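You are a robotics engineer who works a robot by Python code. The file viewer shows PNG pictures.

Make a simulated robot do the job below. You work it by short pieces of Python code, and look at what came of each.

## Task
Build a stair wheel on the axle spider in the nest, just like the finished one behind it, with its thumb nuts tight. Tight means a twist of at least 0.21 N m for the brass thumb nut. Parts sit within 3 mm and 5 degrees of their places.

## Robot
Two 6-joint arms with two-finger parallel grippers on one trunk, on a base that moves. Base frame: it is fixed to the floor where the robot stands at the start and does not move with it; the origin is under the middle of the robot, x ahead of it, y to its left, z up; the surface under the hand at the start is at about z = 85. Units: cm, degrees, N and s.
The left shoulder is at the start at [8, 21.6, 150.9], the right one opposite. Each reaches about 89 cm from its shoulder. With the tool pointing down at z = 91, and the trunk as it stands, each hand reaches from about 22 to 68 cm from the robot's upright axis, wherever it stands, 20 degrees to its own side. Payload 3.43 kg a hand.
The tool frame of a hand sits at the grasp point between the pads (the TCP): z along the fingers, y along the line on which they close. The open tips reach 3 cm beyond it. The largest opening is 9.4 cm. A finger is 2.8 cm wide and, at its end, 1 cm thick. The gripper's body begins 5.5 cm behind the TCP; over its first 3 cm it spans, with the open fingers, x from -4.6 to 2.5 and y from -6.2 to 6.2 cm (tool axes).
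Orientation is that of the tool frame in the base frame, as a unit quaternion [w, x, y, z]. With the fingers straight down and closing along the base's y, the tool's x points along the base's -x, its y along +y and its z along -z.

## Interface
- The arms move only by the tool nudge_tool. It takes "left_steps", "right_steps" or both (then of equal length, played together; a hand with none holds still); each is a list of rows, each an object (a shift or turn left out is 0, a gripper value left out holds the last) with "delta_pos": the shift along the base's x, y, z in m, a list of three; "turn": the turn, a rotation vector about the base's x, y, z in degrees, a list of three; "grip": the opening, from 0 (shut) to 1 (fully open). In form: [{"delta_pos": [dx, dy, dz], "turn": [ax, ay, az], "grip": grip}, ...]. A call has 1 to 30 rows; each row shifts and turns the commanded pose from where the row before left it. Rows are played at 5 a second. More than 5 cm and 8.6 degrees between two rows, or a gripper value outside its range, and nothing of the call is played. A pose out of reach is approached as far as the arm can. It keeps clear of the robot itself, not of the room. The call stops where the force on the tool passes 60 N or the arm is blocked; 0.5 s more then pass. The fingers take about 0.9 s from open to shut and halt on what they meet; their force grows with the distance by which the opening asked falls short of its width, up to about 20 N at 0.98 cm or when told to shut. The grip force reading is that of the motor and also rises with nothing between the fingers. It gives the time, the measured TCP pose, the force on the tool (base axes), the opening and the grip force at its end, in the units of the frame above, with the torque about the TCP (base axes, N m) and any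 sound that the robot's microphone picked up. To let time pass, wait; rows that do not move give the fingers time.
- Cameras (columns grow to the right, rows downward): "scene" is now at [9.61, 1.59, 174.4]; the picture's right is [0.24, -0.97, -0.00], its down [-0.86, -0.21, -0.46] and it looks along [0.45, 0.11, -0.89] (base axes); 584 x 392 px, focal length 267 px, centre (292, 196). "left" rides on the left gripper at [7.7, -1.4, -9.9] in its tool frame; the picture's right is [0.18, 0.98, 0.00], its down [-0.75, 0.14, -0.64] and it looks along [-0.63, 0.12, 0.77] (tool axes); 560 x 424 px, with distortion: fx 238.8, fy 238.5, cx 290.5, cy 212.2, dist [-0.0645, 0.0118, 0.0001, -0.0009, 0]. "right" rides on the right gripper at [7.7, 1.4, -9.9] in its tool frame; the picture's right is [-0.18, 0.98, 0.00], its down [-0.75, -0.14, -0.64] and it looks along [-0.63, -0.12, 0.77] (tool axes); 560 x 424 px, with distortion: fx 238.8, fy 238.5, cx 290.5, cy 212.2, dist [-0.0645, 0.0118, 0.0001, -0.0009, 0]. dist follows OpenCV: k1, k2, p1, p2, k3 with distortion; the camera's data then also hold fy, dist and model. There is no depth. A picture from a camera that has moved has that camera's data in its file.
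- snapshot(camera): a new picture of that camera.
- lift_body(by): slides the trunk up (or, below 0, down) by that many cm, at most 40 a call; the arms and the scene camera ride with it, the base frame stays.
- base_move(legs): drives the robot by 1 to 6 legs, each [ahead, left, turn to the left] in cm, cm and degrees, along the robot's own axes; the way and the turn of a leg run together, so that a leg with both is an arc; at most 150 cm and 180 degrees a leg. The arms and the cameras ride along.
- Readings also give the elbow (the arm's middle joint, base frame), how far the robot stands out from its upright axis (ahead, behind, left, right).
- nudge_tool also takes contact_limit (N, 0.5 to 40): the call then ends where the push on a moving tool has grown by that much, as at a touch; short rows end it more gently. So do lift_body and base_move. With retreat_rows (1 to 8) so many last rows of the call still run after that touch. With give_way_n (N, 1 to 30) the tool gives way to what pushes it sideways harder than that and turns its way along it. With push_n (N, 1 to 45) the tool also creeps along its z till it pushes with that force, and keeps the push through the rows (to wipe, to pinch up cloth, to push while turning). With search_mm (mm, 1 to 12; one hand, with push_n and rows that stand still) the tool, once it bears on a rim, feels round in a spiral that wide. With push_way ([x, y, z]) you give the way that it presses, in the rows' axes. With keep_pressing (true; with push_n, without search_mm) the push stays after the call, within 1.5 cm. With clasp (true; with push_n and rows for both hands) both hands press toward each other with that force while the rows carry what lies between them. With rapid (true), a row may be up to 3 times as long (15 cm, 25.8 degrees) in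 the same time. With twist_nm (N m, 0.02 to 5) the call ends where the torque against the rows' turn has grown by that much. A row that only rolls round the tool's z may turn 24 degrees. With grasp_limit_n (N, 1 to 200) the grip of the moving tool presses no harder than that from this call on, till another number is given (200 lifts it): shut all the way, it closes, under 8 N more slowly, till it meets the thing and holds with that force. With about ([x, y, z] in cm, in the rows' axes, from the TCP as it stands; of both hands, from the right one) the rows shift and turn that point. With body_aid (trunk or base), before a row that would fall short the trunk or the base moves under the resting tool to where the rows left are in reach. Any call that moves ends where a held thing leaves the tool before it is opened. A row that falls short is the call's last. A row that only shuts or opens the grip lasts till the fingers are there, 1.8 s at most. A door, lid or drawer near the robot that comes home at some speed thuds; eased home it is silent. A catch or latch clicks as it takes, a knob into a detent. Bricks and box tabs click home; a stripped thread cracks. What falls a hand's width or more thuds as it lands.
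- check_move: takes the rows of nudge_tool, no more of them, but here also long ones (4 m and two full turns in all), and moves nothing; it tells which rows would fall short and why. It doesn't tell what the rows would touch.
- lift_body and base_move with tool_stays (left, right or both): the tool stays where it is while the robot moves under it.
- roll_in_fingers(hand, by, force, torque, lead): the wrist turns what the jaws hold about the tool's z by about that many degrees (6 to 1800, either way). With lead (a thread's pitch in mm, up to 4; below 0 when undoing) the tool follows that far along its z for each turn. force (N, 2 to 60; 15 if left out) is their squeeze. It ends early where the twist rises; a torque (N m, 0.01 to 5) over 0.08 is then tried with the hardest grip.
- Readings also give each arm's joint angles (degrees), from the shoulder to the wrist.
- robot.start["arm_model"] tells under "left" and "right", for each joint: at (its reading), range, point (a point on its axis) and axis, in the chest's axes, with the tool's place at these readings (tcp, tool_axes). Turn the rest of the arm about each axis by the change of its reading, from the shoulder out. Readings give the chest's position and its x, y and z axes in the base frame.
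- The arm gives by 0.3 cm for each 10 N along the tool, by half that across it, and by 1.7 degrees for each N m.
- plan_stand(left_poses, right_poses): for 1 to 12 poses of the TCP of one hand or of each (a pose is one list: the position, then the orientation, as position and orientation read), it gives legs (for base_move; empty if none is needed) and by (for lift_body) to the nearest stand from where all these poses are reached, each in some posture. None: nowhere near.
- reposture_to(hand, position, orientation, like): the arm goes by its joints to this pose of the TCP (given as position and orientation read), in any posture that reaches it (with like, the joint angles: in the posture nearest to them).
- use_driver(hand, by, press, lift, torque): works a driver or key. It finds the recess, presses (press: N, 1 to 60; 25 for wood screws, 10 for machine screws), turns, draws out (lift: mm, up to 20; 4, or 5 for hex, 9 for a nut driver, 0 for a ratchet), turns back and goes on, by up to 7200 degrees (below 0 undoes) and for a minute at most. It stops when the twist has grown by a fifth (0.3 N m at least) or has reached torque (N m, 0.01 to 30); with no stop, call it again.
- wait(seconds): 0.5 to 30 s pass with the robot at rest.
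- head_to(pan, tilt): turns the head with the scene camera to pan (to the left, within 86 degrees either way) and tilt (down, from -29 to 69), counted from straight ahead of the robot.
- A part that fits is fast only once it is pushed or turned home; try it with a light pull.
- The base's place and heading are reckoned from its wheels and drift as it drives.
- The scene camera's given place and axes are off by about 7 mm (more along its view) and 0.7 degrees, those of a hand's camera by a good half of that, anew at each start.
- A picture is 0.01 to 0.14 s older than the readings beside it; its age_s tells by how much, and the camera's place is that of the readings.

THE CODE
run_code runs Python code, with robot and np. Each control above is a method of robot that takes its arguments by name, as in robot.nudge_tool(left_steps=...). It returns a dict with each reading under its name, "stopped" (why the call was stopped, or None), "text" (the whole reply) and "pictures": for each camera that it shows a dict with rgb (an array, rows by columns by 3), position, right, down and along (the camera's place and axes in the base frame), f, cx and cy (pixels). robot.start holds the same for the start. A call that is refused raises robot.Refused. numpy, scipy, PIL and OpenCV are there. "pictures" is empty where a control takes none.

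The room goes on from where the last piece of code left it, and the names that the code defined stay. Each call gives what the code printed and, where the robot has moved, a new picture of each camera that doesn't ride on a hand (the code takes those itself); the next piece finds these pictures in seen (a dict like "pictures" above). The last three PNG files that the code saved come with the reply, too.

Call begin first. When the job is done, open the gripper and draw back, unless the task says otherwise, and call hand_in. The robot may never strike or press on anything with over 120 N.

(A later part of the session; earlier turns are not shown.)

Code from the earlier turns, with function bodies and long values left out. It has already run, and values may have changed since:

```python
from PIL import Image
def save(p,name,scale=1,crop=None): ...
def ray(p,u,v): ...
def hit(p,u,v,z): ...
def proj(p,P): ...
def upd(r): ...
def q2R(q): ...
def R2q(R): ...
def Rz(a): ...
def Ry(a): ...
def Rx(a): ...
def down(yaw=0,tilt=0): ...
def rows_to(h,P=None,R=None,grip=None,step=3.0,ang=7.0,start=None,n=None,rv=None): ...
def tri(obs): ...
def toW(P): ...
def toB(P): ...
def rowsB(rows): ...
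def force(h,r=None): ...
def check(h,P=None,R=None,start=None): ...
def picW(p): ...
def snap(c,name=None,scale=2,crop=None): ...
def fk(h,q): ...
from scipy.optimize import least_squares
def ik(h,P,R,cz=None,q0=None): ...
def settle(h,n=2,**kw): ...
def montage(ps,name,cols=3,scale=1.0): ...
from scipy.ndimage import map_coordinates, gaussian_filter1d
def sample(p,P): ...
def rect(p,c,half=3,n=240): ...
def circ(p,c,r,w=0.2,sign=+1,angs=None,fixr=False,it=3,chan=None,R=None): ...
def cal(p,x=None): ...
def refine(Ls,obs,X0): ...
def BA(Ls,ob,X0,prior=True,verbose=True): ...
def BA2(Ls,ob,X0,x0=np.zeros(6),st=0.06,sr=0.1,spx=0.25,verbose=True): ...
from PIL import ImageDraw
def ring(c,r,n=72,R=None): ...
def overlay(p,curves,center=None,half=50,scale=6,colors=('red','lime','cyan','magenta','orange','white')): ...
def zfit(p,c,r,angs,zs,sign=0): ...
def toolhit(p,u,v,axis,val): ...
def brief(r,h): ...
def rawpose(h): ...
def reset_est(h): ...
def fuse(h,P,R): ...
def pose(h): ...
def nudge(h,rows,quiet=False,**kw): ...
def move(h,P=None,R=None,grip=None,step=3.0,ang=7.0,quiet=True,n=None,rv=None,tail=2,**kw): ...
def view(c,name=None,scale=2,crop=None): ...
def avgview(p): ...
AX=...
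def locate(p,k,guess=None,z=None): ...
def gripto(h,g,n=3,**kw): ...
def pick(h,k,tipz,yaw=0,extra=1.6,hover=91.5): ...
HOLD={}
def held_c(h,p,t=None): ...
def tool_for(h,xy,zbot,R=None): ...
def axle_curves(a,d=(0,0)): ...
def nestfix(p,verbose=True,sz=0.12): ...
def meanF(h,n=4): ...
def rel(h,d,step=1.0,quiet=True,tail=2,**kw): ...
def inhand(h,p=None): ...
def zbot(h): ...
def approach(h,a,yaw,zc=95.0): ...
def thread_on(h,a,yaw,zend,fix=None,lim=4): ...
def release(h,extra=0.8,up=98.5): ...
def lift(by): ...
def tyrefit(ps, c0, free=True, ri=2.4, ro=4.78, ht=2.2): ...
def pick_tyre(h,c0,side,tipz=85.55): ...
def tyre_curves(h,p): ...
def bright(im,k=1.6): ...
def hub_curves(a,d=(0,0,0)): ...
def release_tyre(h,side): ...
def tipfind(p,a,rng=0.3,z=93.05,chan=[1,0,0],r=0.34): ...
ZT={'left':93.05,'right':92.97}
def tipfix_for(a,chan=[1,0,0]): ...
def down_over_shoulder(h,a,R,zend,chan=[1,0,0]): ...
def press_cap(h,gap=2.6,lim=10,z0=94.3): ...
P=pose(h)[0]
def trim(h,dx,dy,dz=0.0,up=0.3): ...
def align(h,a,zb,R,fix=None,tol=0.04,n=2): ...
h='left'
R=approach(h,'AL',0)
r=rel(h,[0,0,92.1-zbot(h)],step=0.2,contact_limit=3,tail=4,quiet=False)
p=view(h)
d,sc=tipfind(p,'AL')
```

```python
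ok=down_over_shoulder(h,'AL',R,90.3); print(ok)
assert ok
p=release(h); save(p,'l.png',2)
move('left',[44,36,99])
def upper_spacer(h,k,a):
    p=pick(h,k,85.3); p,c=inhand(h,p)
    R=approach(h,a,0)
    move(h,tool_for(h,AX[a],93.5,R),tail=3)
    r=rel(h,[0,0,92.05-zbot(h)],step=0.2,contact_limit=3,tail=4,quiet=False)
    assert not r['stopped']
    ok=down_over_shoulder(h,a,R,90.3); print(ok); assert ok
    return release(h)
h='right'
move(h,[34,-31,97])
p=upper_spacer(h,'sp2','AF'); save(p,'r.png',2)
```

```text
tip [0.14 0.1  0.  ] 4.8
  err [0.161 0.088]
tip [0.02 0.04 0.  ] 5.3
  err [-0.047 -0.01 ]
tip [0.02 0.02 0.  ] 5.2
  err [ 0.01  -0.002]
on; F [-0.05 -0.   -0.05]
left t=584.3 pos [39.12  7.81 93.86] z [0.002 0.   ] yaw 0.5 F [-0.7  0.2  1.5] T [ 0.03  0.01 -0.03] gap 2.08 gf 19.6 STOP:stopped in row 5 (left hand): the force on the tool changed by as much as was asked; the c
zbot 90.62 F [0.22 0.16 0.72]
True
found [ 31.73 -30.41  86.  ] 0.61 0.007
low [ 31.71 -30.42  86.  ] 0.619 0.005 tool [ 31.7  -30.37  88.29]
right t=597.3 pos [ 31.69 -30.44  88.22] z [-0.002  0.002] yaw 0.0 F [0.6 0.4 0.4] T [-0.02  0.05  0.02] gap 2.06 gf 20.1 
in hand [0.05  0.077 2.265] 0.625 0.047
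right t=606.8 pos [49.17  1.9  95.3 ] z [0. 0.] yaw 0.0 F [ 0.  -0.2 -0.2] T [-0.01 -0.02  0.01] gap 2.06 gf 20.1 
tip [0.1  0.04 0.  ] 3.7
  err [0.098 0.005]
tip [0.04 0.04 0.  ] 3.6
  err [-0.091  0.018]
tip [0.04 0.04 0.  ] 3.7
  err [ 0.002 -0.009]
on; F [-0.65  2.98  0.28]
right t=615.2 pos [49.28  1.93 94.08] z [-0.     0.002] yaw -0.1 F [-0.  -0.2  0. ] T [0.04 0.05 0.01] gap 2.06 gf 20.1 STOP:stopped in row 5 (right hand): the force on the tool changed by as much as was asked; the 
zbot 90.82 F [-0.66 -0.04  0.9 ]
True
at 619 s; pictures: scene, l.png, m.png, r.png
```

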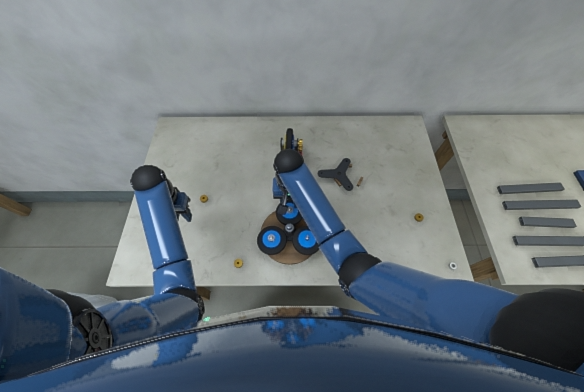

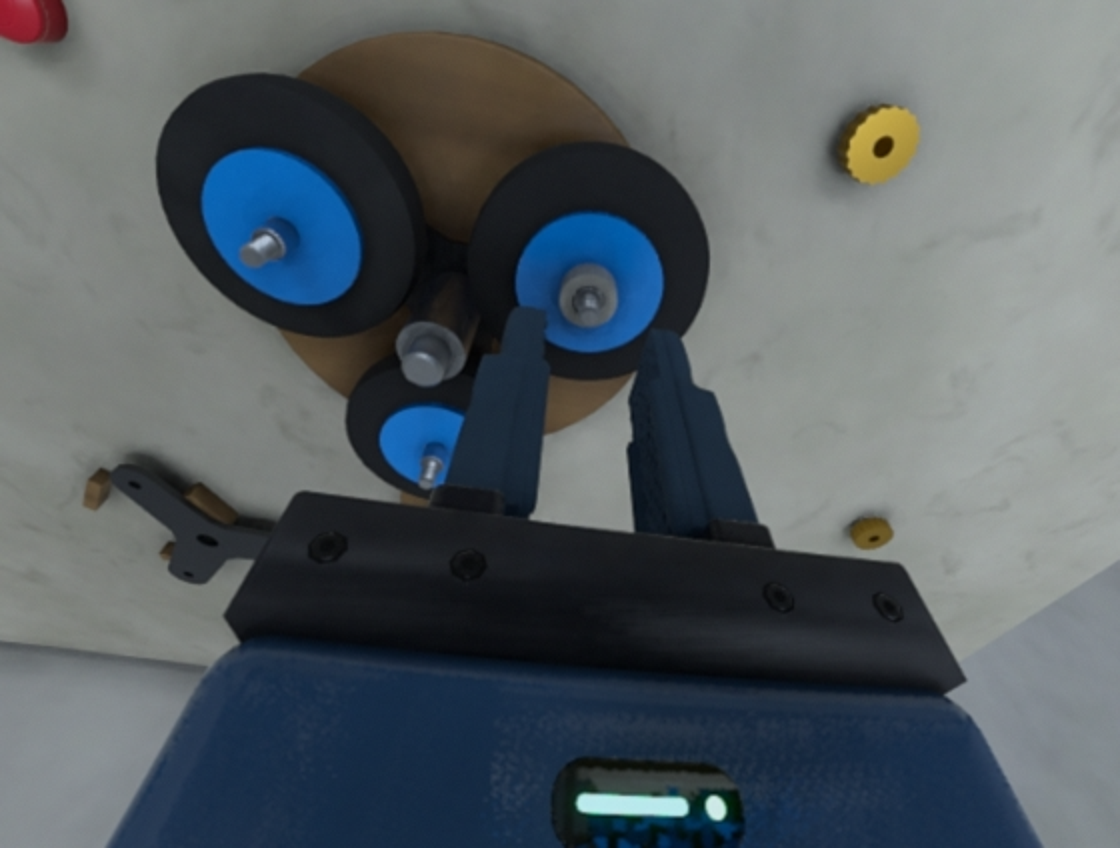

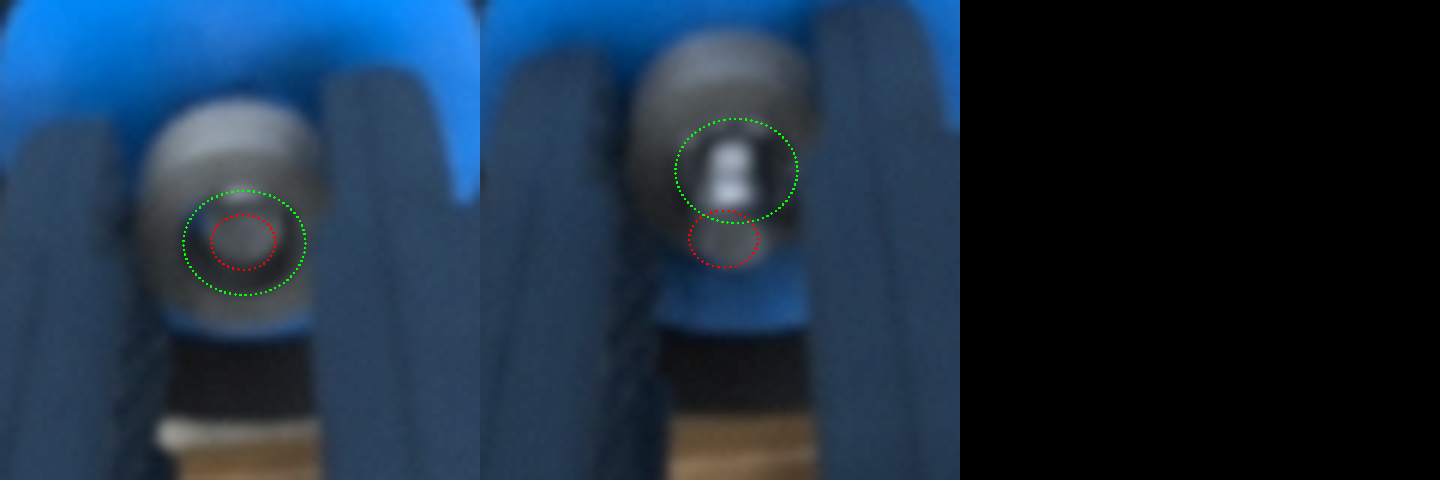

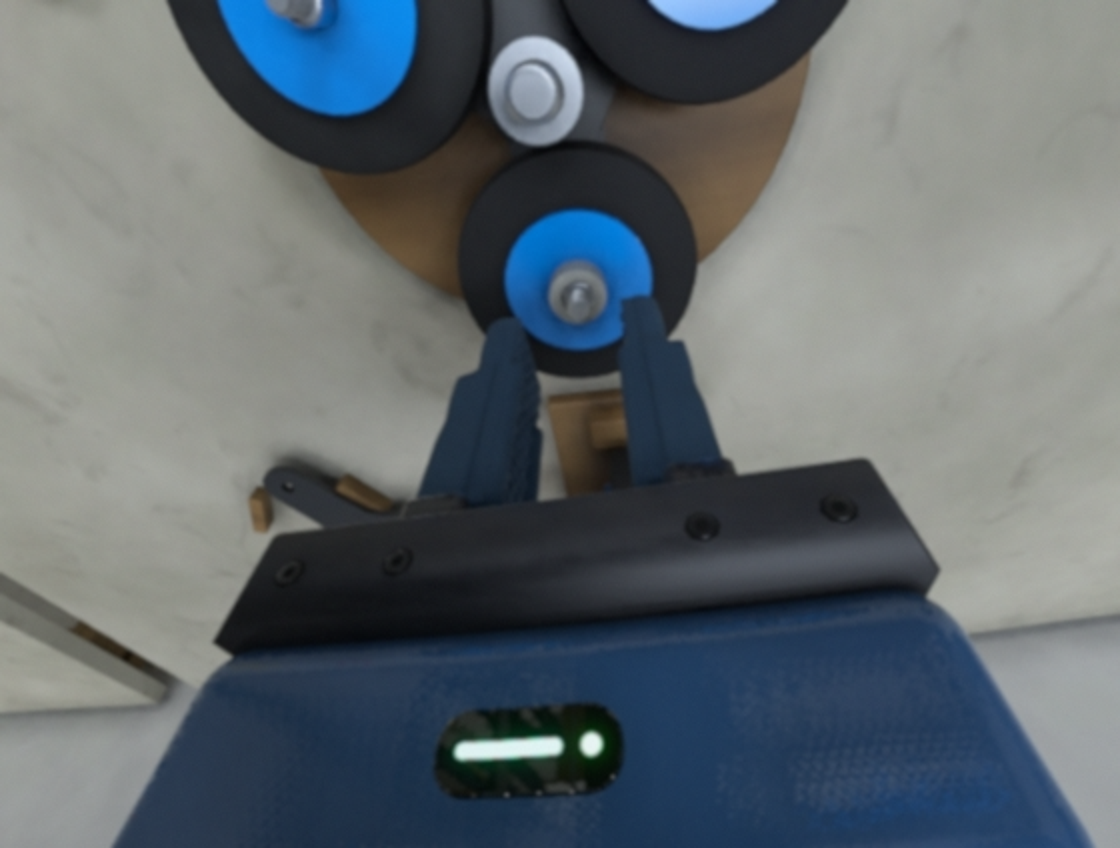

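```python
_inhand=inhand
def inhand(h,p=None):
    out=_inhand(h,p)
    if HOLD[h]['k'][:2]=='sp': HOLD[h]['t'][1]={'left':0.003,'right':0.028}[h]
    return out
move(h,[36,-42,98.5])
p=upper_spacer(h,'sp3','AR'); save(p,'r.png',2)
```

```text
found [ 31.12 -52.15  86.  ] 0.616 0.006
low [ 31.16 -52.19  86.  ] 0.623 0.005 tool [ 31.16 -52.21  88.26]
right t=628.1 pos [ 31.22 -52.31  88.34] z [ 0.002 -0.002] yaw 0.0 F [ 0.   0.7 -0.1] T [ 0.02  0.04 -0.02] gap 2.08 gf 19.7 
in hand [-0.015  0.04   2.292] 0.625 0.05
right t=637.9 pos [38.92 -4.13 95.21] z [-0.     0.002] yaw -0.1 F [ 0.2 -0.1 -0.3] T [ 0.01 -0.04  0.01] gap 2.08 gf 20.2 
tip [-0.24  0.2   0.  ] 3.8
  err [-0.19   0.292]
tip [-0.3   0.16  0.  ] 3.8
  err [-0.112  0.045]
tip [-0.3   0.14  0.  ] 4.0
  err [-0.036  0.035]
right t=645.0 pos [38.84 -3.85 95.06] z [-0.002  0.002] yaw -0.1 F [ 0.3 -0.2  0.7] T [-0.01  0.03  0.03] gap 2.08 gf 20.0 STOP:stopped in row 5 (right hand): the force on the tool changed by as much as was asked; the 
stopped at 91.76797108491739
tip [-0.24  0.18  0.  ] 3.7
  err [ 0.    -0.006]
right t=647.9 pos [38.68 -3.82 94.98] z [-0.002  0.002] yaw -0.1 F [-0.6  0.1  1.4] T [ 0.01 -0.02  0.01] gap 2.08 gf 19.7 STOP:stopped in row 5 (right hand): the force on the tool changed by as much as was asked; the 
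stopped at 91.6879710849174
tip [-0.3   0.12  0.  ] 3.6
  err [-0.035 -0.033]
tip [-0.3   0.18  0.  ] 3.3
  err [0.006 0.063]
tip [-0.3   0.16  0.  ] 3.5
  err [-0.007  0.01 ]
right t=654.2 pos [38.61 -3.89 94.98] z [-0.002  0.002] yaw -0.1 F [ 0.  -0.5  0.1] T [-0.04  0.    0.04] gap 2.08 gf 19.8 STOP:stopped in row 5 (right hand): the force on the tool changed by as much as was asked; the 
stopped at 91.6879710849174
False
Traceback (most recent call last):
  File "code60", line 8, in <module>
    p=upper_spacer(h,'sp3','AR'); save(p,'r.png',2)
  File "code59", line 12, in upper_spacer
    ok=down_over_shoulder(h,a,R,90.3); print(ok); assert ok
                                                         ^^
AssertionError
at 655 s; pictures: scene, m.png
```

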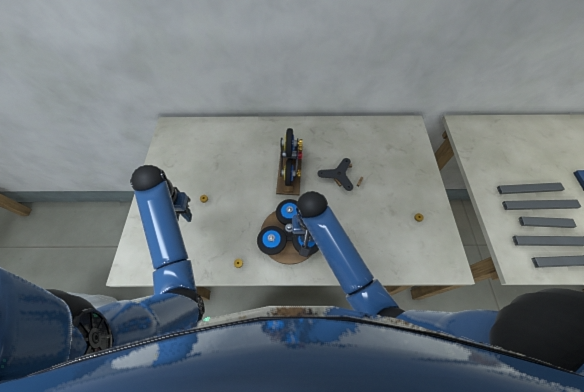

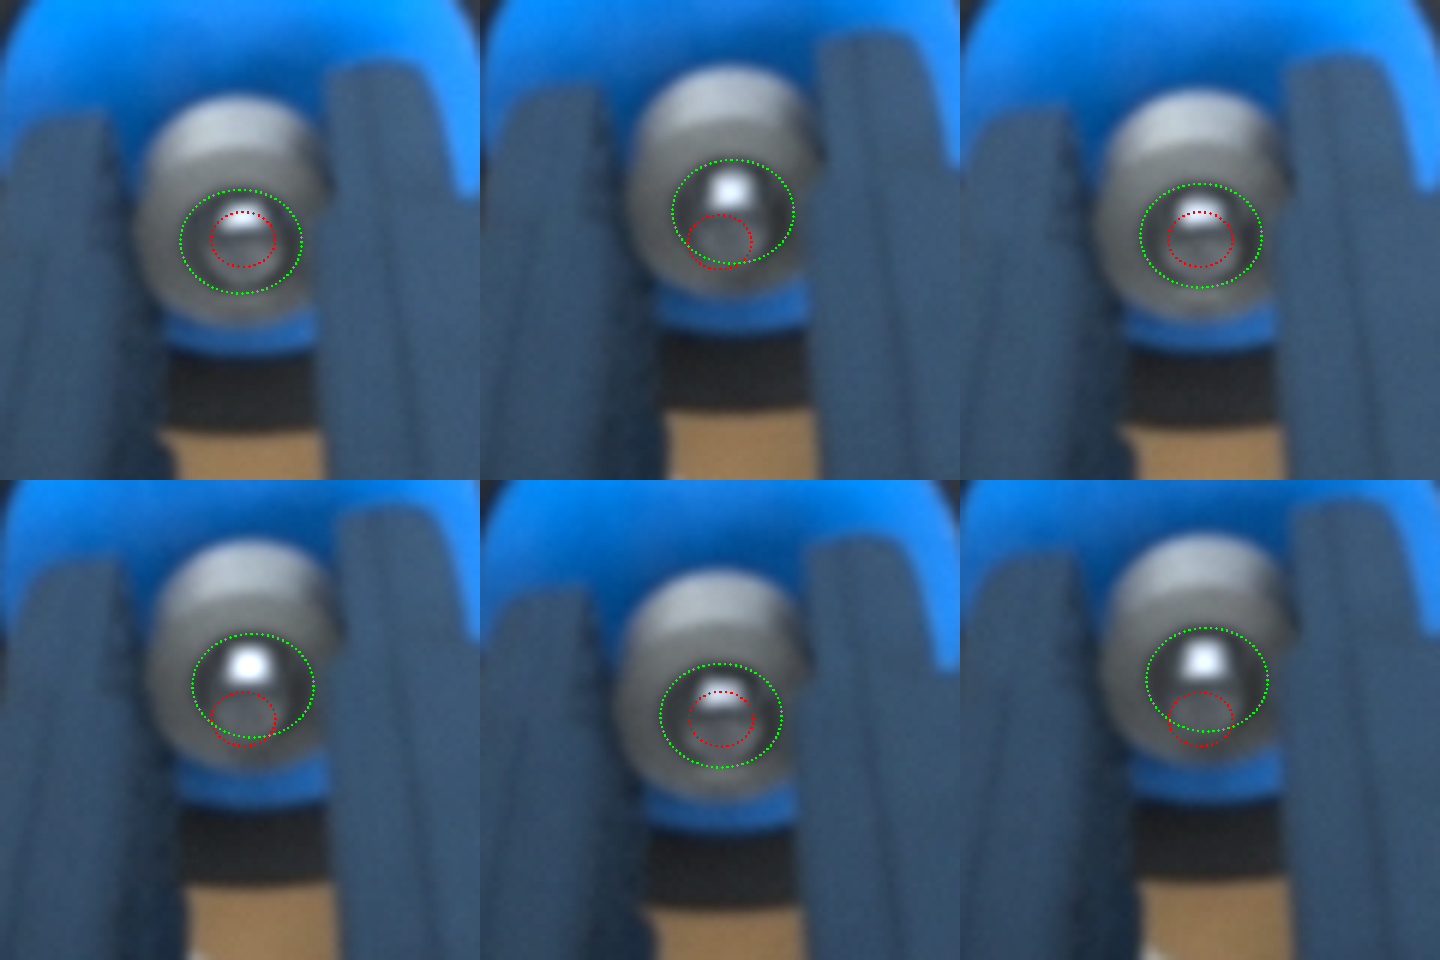

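```python
def bluefit(p,a,verbose=True,c0=None,r0=2.87):
    c0=AX[a] if c0 is None else c0
    A=np.radians(np.arange(0,360,3)); rr=np.linspace(r0-0.6,r0+0.6,61)
    P=np.stack([c0[0]+np.cos(A)[:,None]*rr,c0[1]+np.sin(A)[:,None]*rr,np.full((len(A),61),90.55)],-1)
    s=sample(p,P); b=s[...,2]-s[...,0]; g=-gaussian_filter1d(s[...,2],2.0,axis=1,order=1,mode='nearest'); j=g.argmax(1); D=[]
    for i in range(len(A)):
        if not 8<j[i]<52: continue
        ins=s[i,j[i]-8]; out=s[i,j[i]+8]; uv=proj(p,P[i,j[i]])[0]
        if ins[2]-ins[0]>55 and ins[2]>95 and out[2]-out[0]<14 and out.max()<80 and 3<uv[1]<420 and 3<uv[0]<556: D.append(ray(p,*uv))
    if len(D)<12: return None
    Oo=np.array([d[0] for d in D]); Dd=np.array([d[1] for d in D])
    def f(x):
        zs=np.array([90.3,90.47,90.65]); Q=Oo[:,None,:]+Dd[:,None,:]*((zs[None,:]-Oo[:,2:3])/Dd[:,2:3])[:,:,None]
        return np.r_[np.linalg.norm(Q[...,:2]-x[:2],axis=2).min(1)-x[2],(x[2]-r0)*1.0]
    s_=least_squares(f,[c0[0],c0[1],r0],loss='soft_l1',f_scale=0.02)
    if verbose: print('blue',a,(s_.x[:2]-AX[a]).round(3),'r',s_.x[2].round(3),'n',len(D),'res',np.median(abs(s_.fun)).round(3))
    return np.r_[s_.x[:2]-AX[a],0]
p=view(h); d=bluefit(p,'AR'); bluefit(p,'AL'); print(tool_for(h,AX['AR']+d[:2],92,R)-pose(h)[0], zbot(h))
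overlay(p,[ring(np.r_[AX['AR']+d[:2],ZT[h]],.33,36),ring(held_c(h,p),.625),ring(np.r_[AX['AR']+d[:2],90.65],2.87)],half=60,scale=8).save('l.png')
```

```text
blue AR [-0.014  0.055] r 2.932 n 16 res 0.008
blue AL [-0.032  0.106] r 2.87 n 17 res 0.004
[ 0.33001164 -0.07344048  0.0817562 ] 91.9183053127341
at 655 s; pictures: l.png
```

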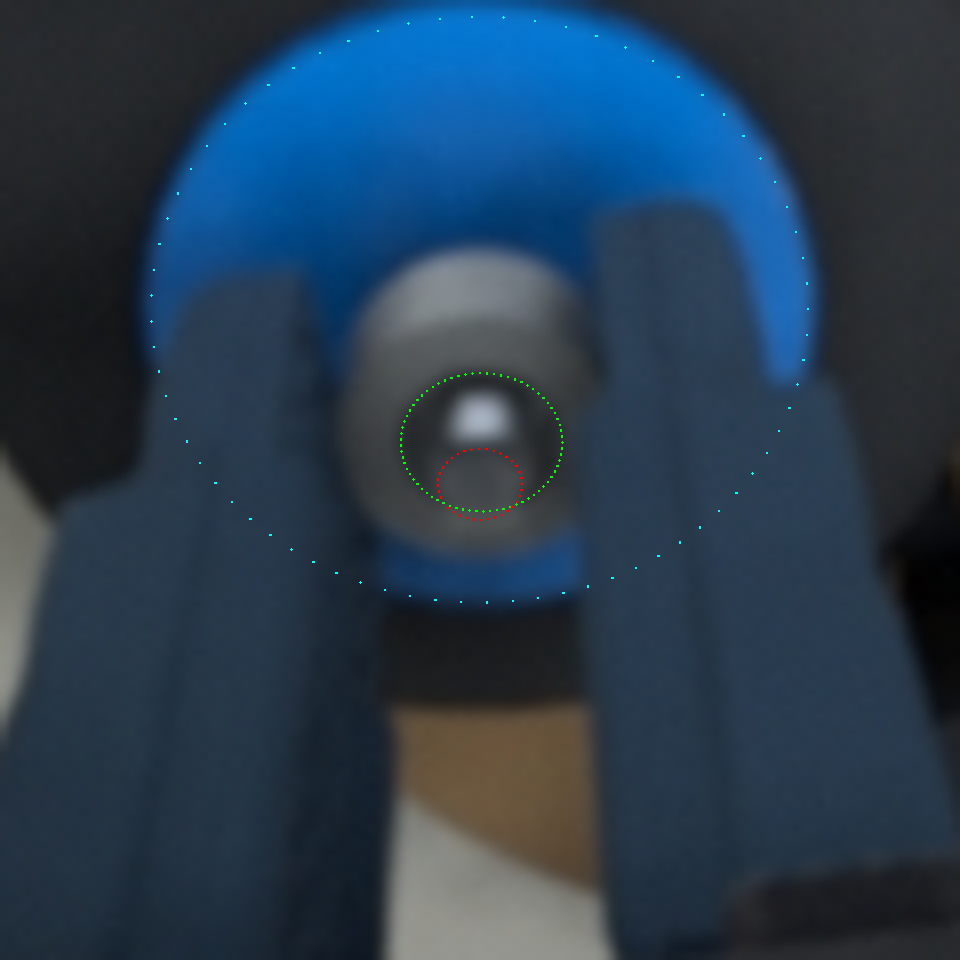

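```python
R=down(0)
trim(h,0.28,-0.05,dz=0.1)
for attempt in range(3):
    p,d=align(h,'AR',92.0,R,lambda p:bluefit(p,'AR'),n=3)
    im=overlay(p,[ring(np.r_[AX['AR']+d[:2],ZT[h]],.33,36),ring(held_c(h,p),.625),ring(np.r_[AX['AR']+d[:2],90.65],2.87)],half=60,scale=6); im.save('l.png')
    r=rel(h,[0,0,90.3-zbot(h)],step=0.12,contact_limit=4); print(zbot(h),meanF(h).round(2))
    if zbot(h)<91.0: break
    rel(h,[0,0,0.25],tail=3)
if zbot(h)<91.0: p=release(h); save(p,'r.png',2)
```

```text
blue AR [-0.145  0.069] r 2.922 n 13 res 0.007
  err [-0.062 -0.015]
blue AR [-0.099  0.052] r 2.941 n 20 res 0.005
  err [ 0.026 -0.025]
right t=662.7 pos [38.84 -3.87 93.95] z [-0.002  0.002] yaw -0.1 F [0.  0.  1.2] T [-0.03 -0.01  0.01] gap 2.08 gf 19.7 STOP:stopped in row 16 (right hand): the force on the tool changed by as much as was asked; the
90.65797108491739 [-0.17  0.33  0.95]
at 666 s; pictures: scene, l.png, r.png
```

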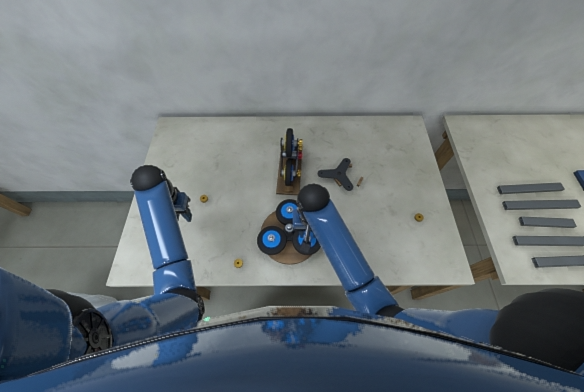

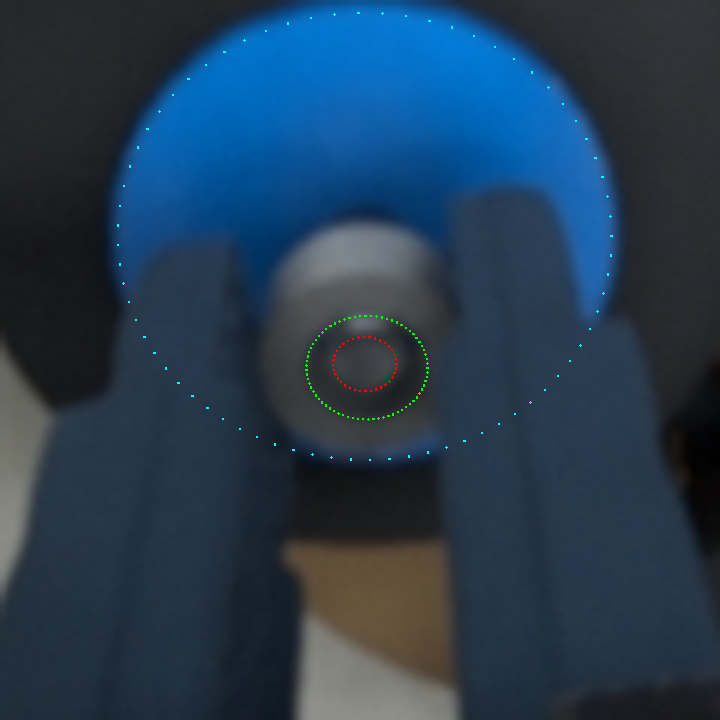

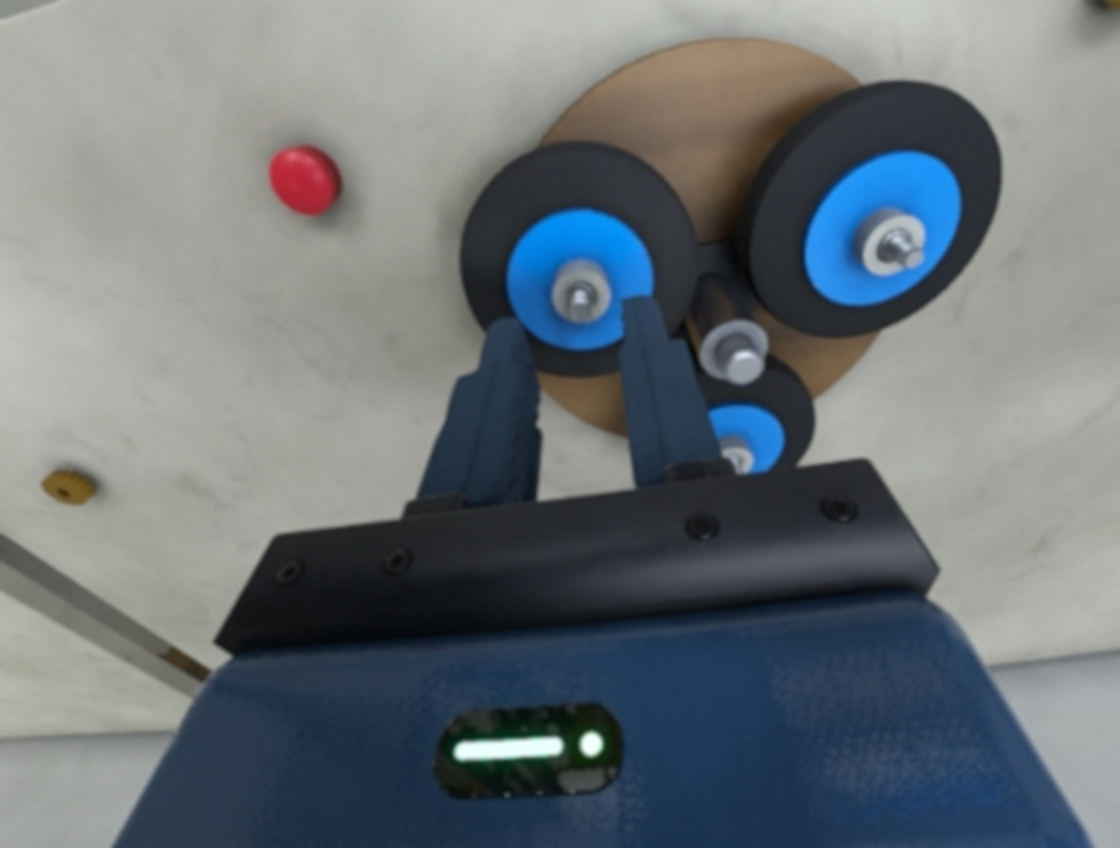

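```python
move('left',[44,36,103]); move(h,[54,-21,103],grip=0.7)
lift(-10)
PV=[]
for P,yaw,tilt in [([63,-19,94],0,0),([67,-20,94],0,5),([66,-24,94],40,5),([66,-21,93],-35,5),([65,-26,92],70,10),([58,-21,92],0,25)]:
    o=ik('right',P,down(yaw,tilt)); print(o)
    if not o[0]: continue
    move('right',P,down(yaw,tilt),tail=4); PV.append(view('right'))
montage(PV,'m.png')
montage([bright(rect(p,[67,-17.5,86],11,540),1.4) for p in PV],'m2.png')
```

```text
chest 140.71 None [43.9 36.  93. ] [ 54.1 -21.1  93. ]
(np.True_, array([  -3.,   34.,    0.,   66.,    0., -100.,    3.]), 0.0)
(np.True_, array([ -2.,  38.,   0.,  58.,  -0., -91.,   2.]), 0.0)
(np.True_, array([  4.,  37.,   0.,  60.,   3., -94., -43.]), 0.0)
(np.True_, array([ -2.,  37.,   0.,  59.,  -3., -92.,  36.]), 0.0)
(np.True_, array([  8.,  36.,   0.,  58.,  10., -92., -77.]), 0.0)
(np.True_, array([ -1.,  10.,   0.,  96.,  -0., -81.,   1.]), 0.0)
at 686 s; pictures: scene, m.png, m2.png
```

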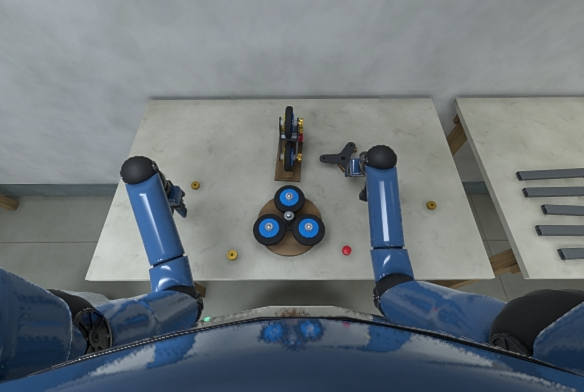

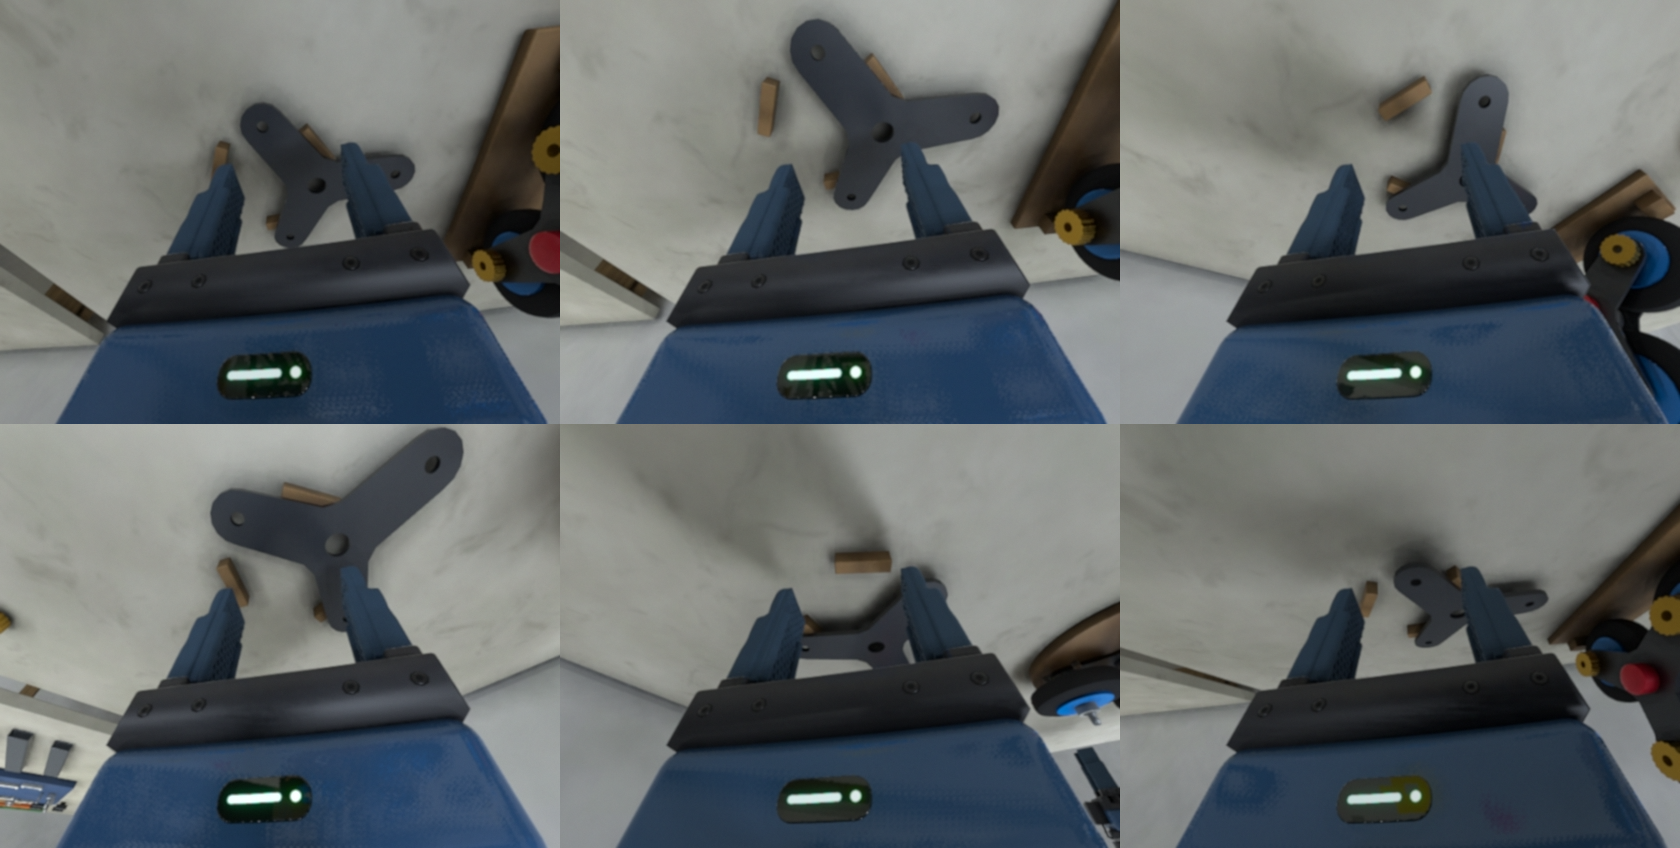

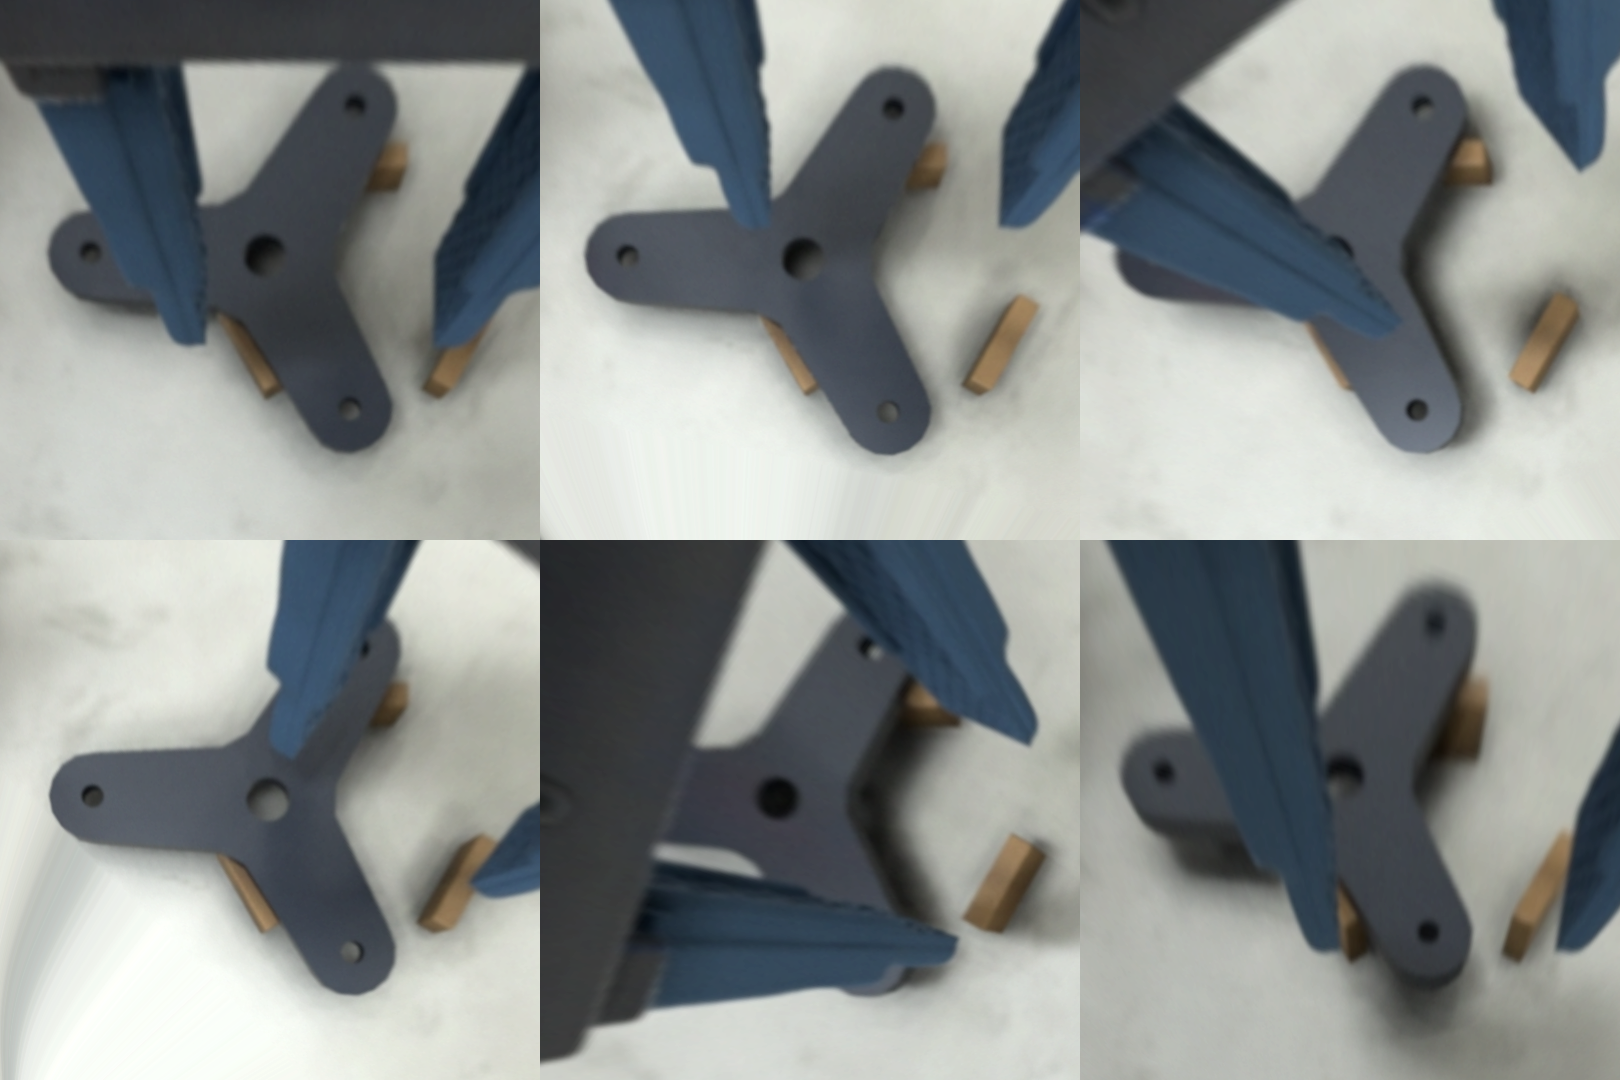

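```python
def r2w(u,v,z=86): return np.array([67+11-22*v/539,-17.5+11-22*u/539,z])
obsP={'c':{0:(265,255),1:(263,258),3:(267,259),4:(237,257)},'l':{0:(90,252),1:(88,255),3:(92,256),5:(84,232)},'f':{0:(355,103),1:(353,106),2:(343,105),4:(332,108),5:(354,82)},'n':{0:(349,409),1:(348,411),2:(337,409),3:(351,411),5:(348,392)}}
PH={}
for k,o in obsP.items():
    ob=[(PV[i],*proj(PV[i],r2w(*uv))[0]) for i,uv in o.items()]
    X,e=tri(ob); ob2_=[]
    for q,u,v in ob:
        c,r,ee=circ(q,hit(q,u,v,X[2]),0.83 if k=='c' else 0.43,w=0.2,sign=0); ob2_.append((q,*proj(q,c)[0]))
    PH[k],e2=tri(ob2_); print(k,X.round(2),e,PH[k].round(2),e2,round(r,2))
for k in 'lfn': d=PH[k]-PH['c']; print(k,np.linalg.norm(d).round(2),np.degrees(np.arctan2(d[1],d[0])).round(1))
zc=np.mean([PH[k][2] for k in PH])
def rectgrid(p,c,half,n=800,curves=()):
    im=bright(rect(p,c,half,n),1.4); d=ImageDraw.Draw(im)
    f=lambda P:((c[1]+half-P[1])/(2*half)*(n-1),(c[0]+half-P[0])/(2*half)*(n-1))
    for cv in curves: d.line([f(P) for P in cv],fill='red')
    return im
def fingerbox(T,yaw,gap):
    R=Rz(yaw); out=[]
    for s in(1,-1): out.append([T+R@np.array([a,s*b,0]) for a,b in((-1.4,gap/2),(1.4,gap/2),(1.4,gap/2+1),(-1.4,gap/2+1),(-1.4,gap/2))])
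    return out
cv=[]
for k in 'lf':
    d=PH[k]-PH['c']; ya=np.degrees(np.arctan2(d[1],d[0])); T=PH['c']+Rz(ya)@[3.3,0,0]; cv+=fingerbox(T,ya,4.9)
montage([rectgrid(PV[i],[*PH['c'][:2],zc],10,800,cv) for i in (1,3)],'m.png',cols=2)
```

```text
c [ 67.03 -17.29  86.88] [0.04, 0.01, 0.03, 0.05] [ 67.01 -17.28  86.87] [0.04, 0.01, 0.01, 0.04] 0.78
l [ 67.21 -10.46  86.73] [0.01, 0.03, 0.01, 0.03] [ 67.19 -10.46  86.73] [0.01, 0.04, 0.02, 0.02] 0.35
f [ 72.97 -20.82  86.78] [0.03, 0.04, 0.07, 0.08, 0.06] [ 72.86 -20.83  86.82] [0.03, 0.05, 0.11, 0.08, 0.12] 0.35
n [ 61.14 -20.61  86.67] [0.06, 0.02, 0.07, 0.03, 0.03] [ 61.12 -20.58  86.67] [0.02, 0.06, 0.05, 0.04, 0.06] 0.4
l 6.83 88.5
f 6.84 -31.2
n 6.75 -150.8
at 686 s; pictures: m.png
```

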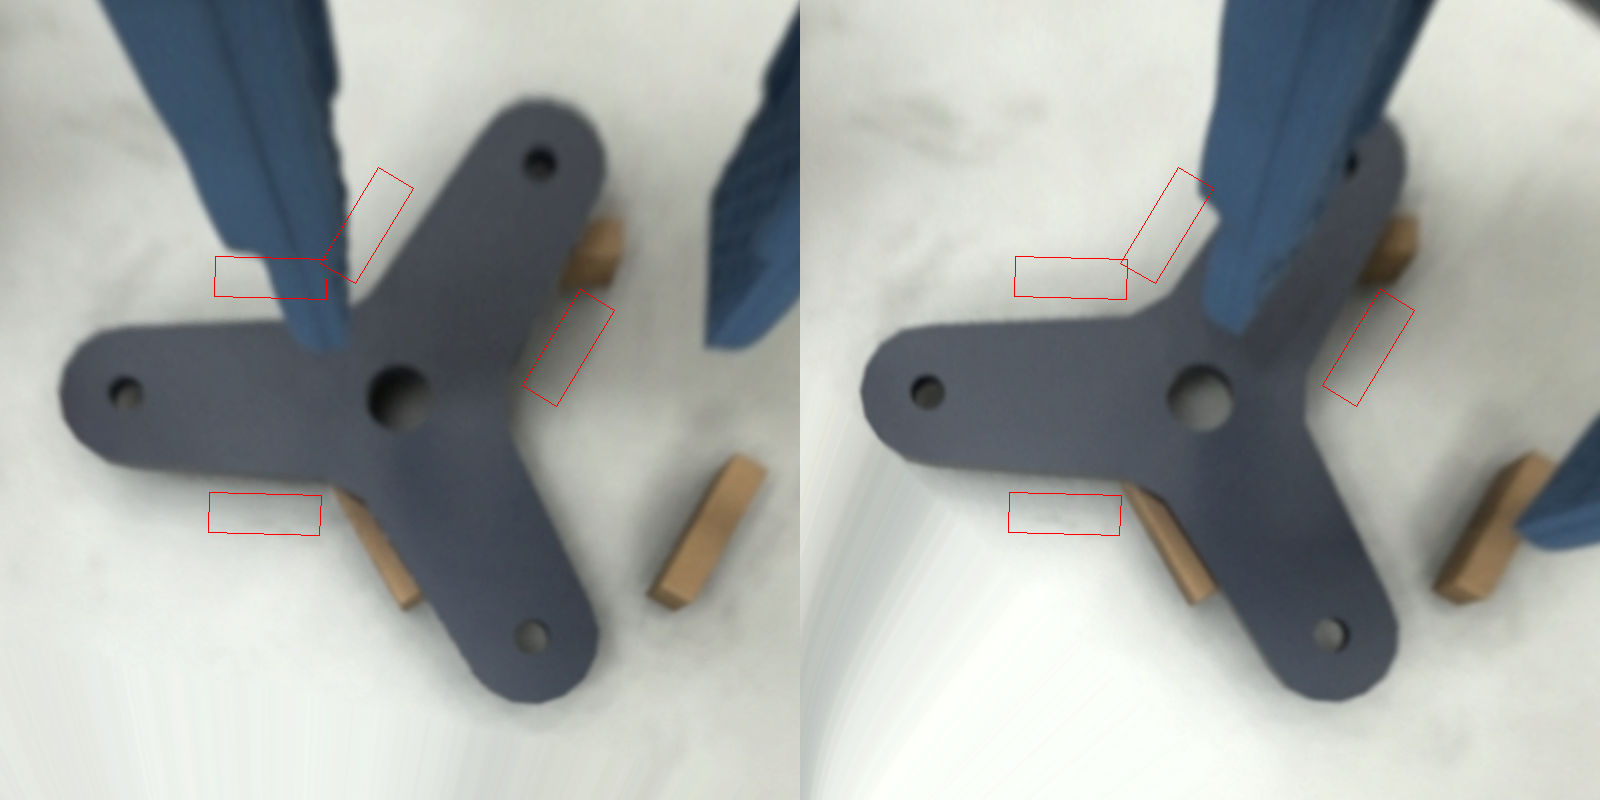

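```python
ya=88.8; T=PH['c']+Rz(ya)@[3.35,0,0]
print(ik('right',[T[0],T[1],88.9],down(ya)),ik('right',[T[0],T[1],93],down(ya)))
move(h,[62,-22,94],down(45,5),grip=4.9/9.4)
move(h,[T[0],T[1]-4,93],down(ya))
move(h,[T[0],T[1],91.0],down(ya),tail=4,contact_limit=5); p=view(h)
def platefit(p,c0,ya0,ztop=86.8,verbose=True,keys=('c',0,1,2)):
    out=[]
    for k in keys:
        m=np.zeros(2) if k=='c' else 6.82*np.array([np.cos(np.radians(120*k)),np.sin(np.radians(120*k))])
        g=np.r_[c0[:2]+Rz(ya0)[:2,:2]@m,ztop]; uv=proj(p,g)[0]
        if not(12<uv[0]<548 and 12<uv[1]<250): continue
        c,r,e=circ(p,g,0.83 if k=='c' else 0.44,w=0.22,sign=0,fixr=True,it=4); out.append((k,m,c,e))
        if verbose: print(k,(c-g).round(2),round(e,3))
    return out
o=platefit(p,PH['c'],ya)
cv=fingerbox(np.r_[p['tp'][:2],86.8],ya,4.9)
montage([rectgrid(p,[*PH['c'][:2],86.8],10,800,cv+[ring(q[2],.83 if q[0]=='c' else .44) for q in o]),Image.fromarray(p['rgb']).resize((800,606))],'m.png',cols=2)
```

```text
(np.True_, array([ -7.,  47.,   0.,  33.,   0., -80., -81.]), 0.0) (np.True_, array([ -7.,  44.,   0.,  46.,   0., -90., -81.]), 0.0)
c [-0.06 -0.07  0.  ] 0.059
0 [-0.11 -0.38  0.  ] 0.107
1 [-0.02 -0.07  0.  ] 0.009
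2 [-0.06 -0.03  0.  ] 0.018
at 693 s; pictures: scene, m.png
```

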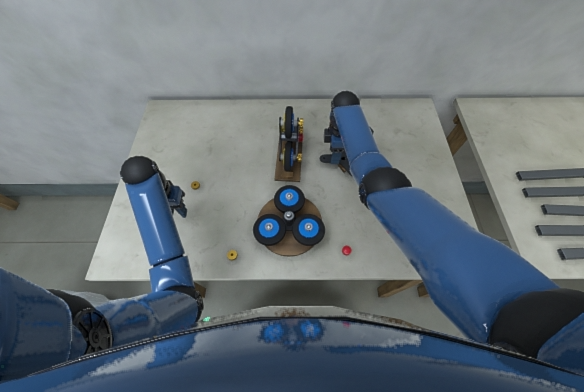

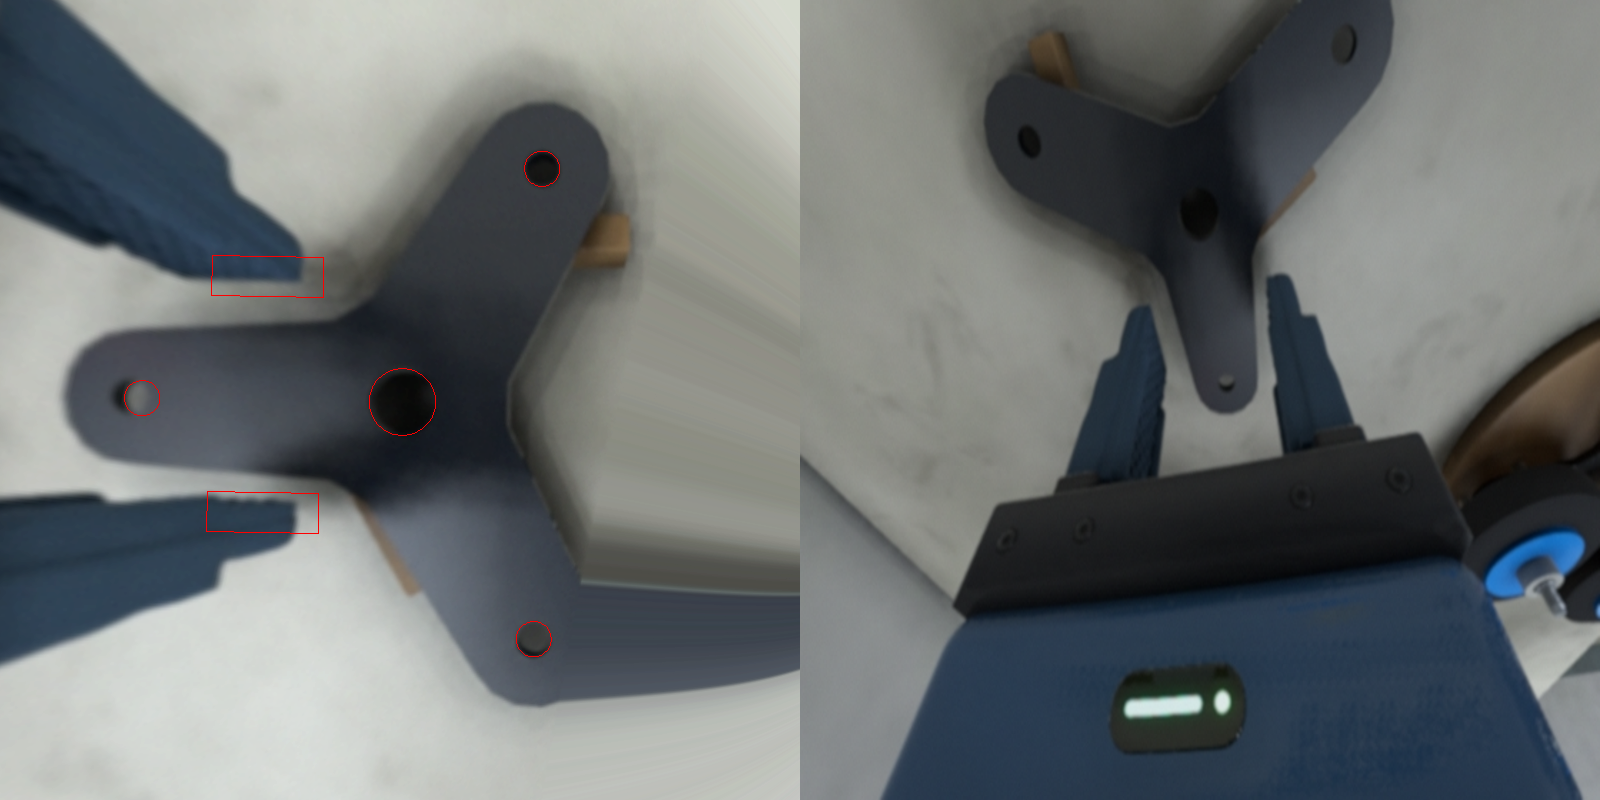

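```python
T2=T+[-0.04,-0.1,0]
r=move(h,[T2[0],T2[1],88.9],down(ya),step=0.3,tail=3,contact_limit=4,quiet=False); assert not r['stopped']
F0=meanF(h,6)
r=gripto(h,0); brief(r,h); g1=view(h)
r=rel(h,[0,0,3],step=0.6,tail=4,quiet=False); print((meanF(h,6)-F0).round(2)); g2=view(h)
montage([bright(Image.fromarray(q['rgb']).crop((80,0,480,270)),1.5) for q in (g1,g2)],'m.png',cols=2,scale=2.2)
```

```text
right t=695.5 pos [ 66.91 -14.05  88.87] z [ 0.003 -0.003] yaw 88.4 F [-0.4  0.4  0.4] T [-0.02 -0.    0.  ] gap 4.9 gf 0.0 
right t=698.2 pos [ 66.93 -14.03  88.84] z [0.005 0.006] yaw 88.4 F [-0.2 -0.3  0.9] T [0.07 0.09 0.  ] gap 3.36 gf 20.2 
right t=700.1 pos [ 66.87 -14.03  91.79] z [0.004 0.002] yaw 88.4 F [ 0.5  0.5 -2.8] T [0.14 0.02 0.  ] gap 3.36 gf 20.0 
[-0.15 -0.09 -3.02]
at 701 s; pictures: scene, m.png
```

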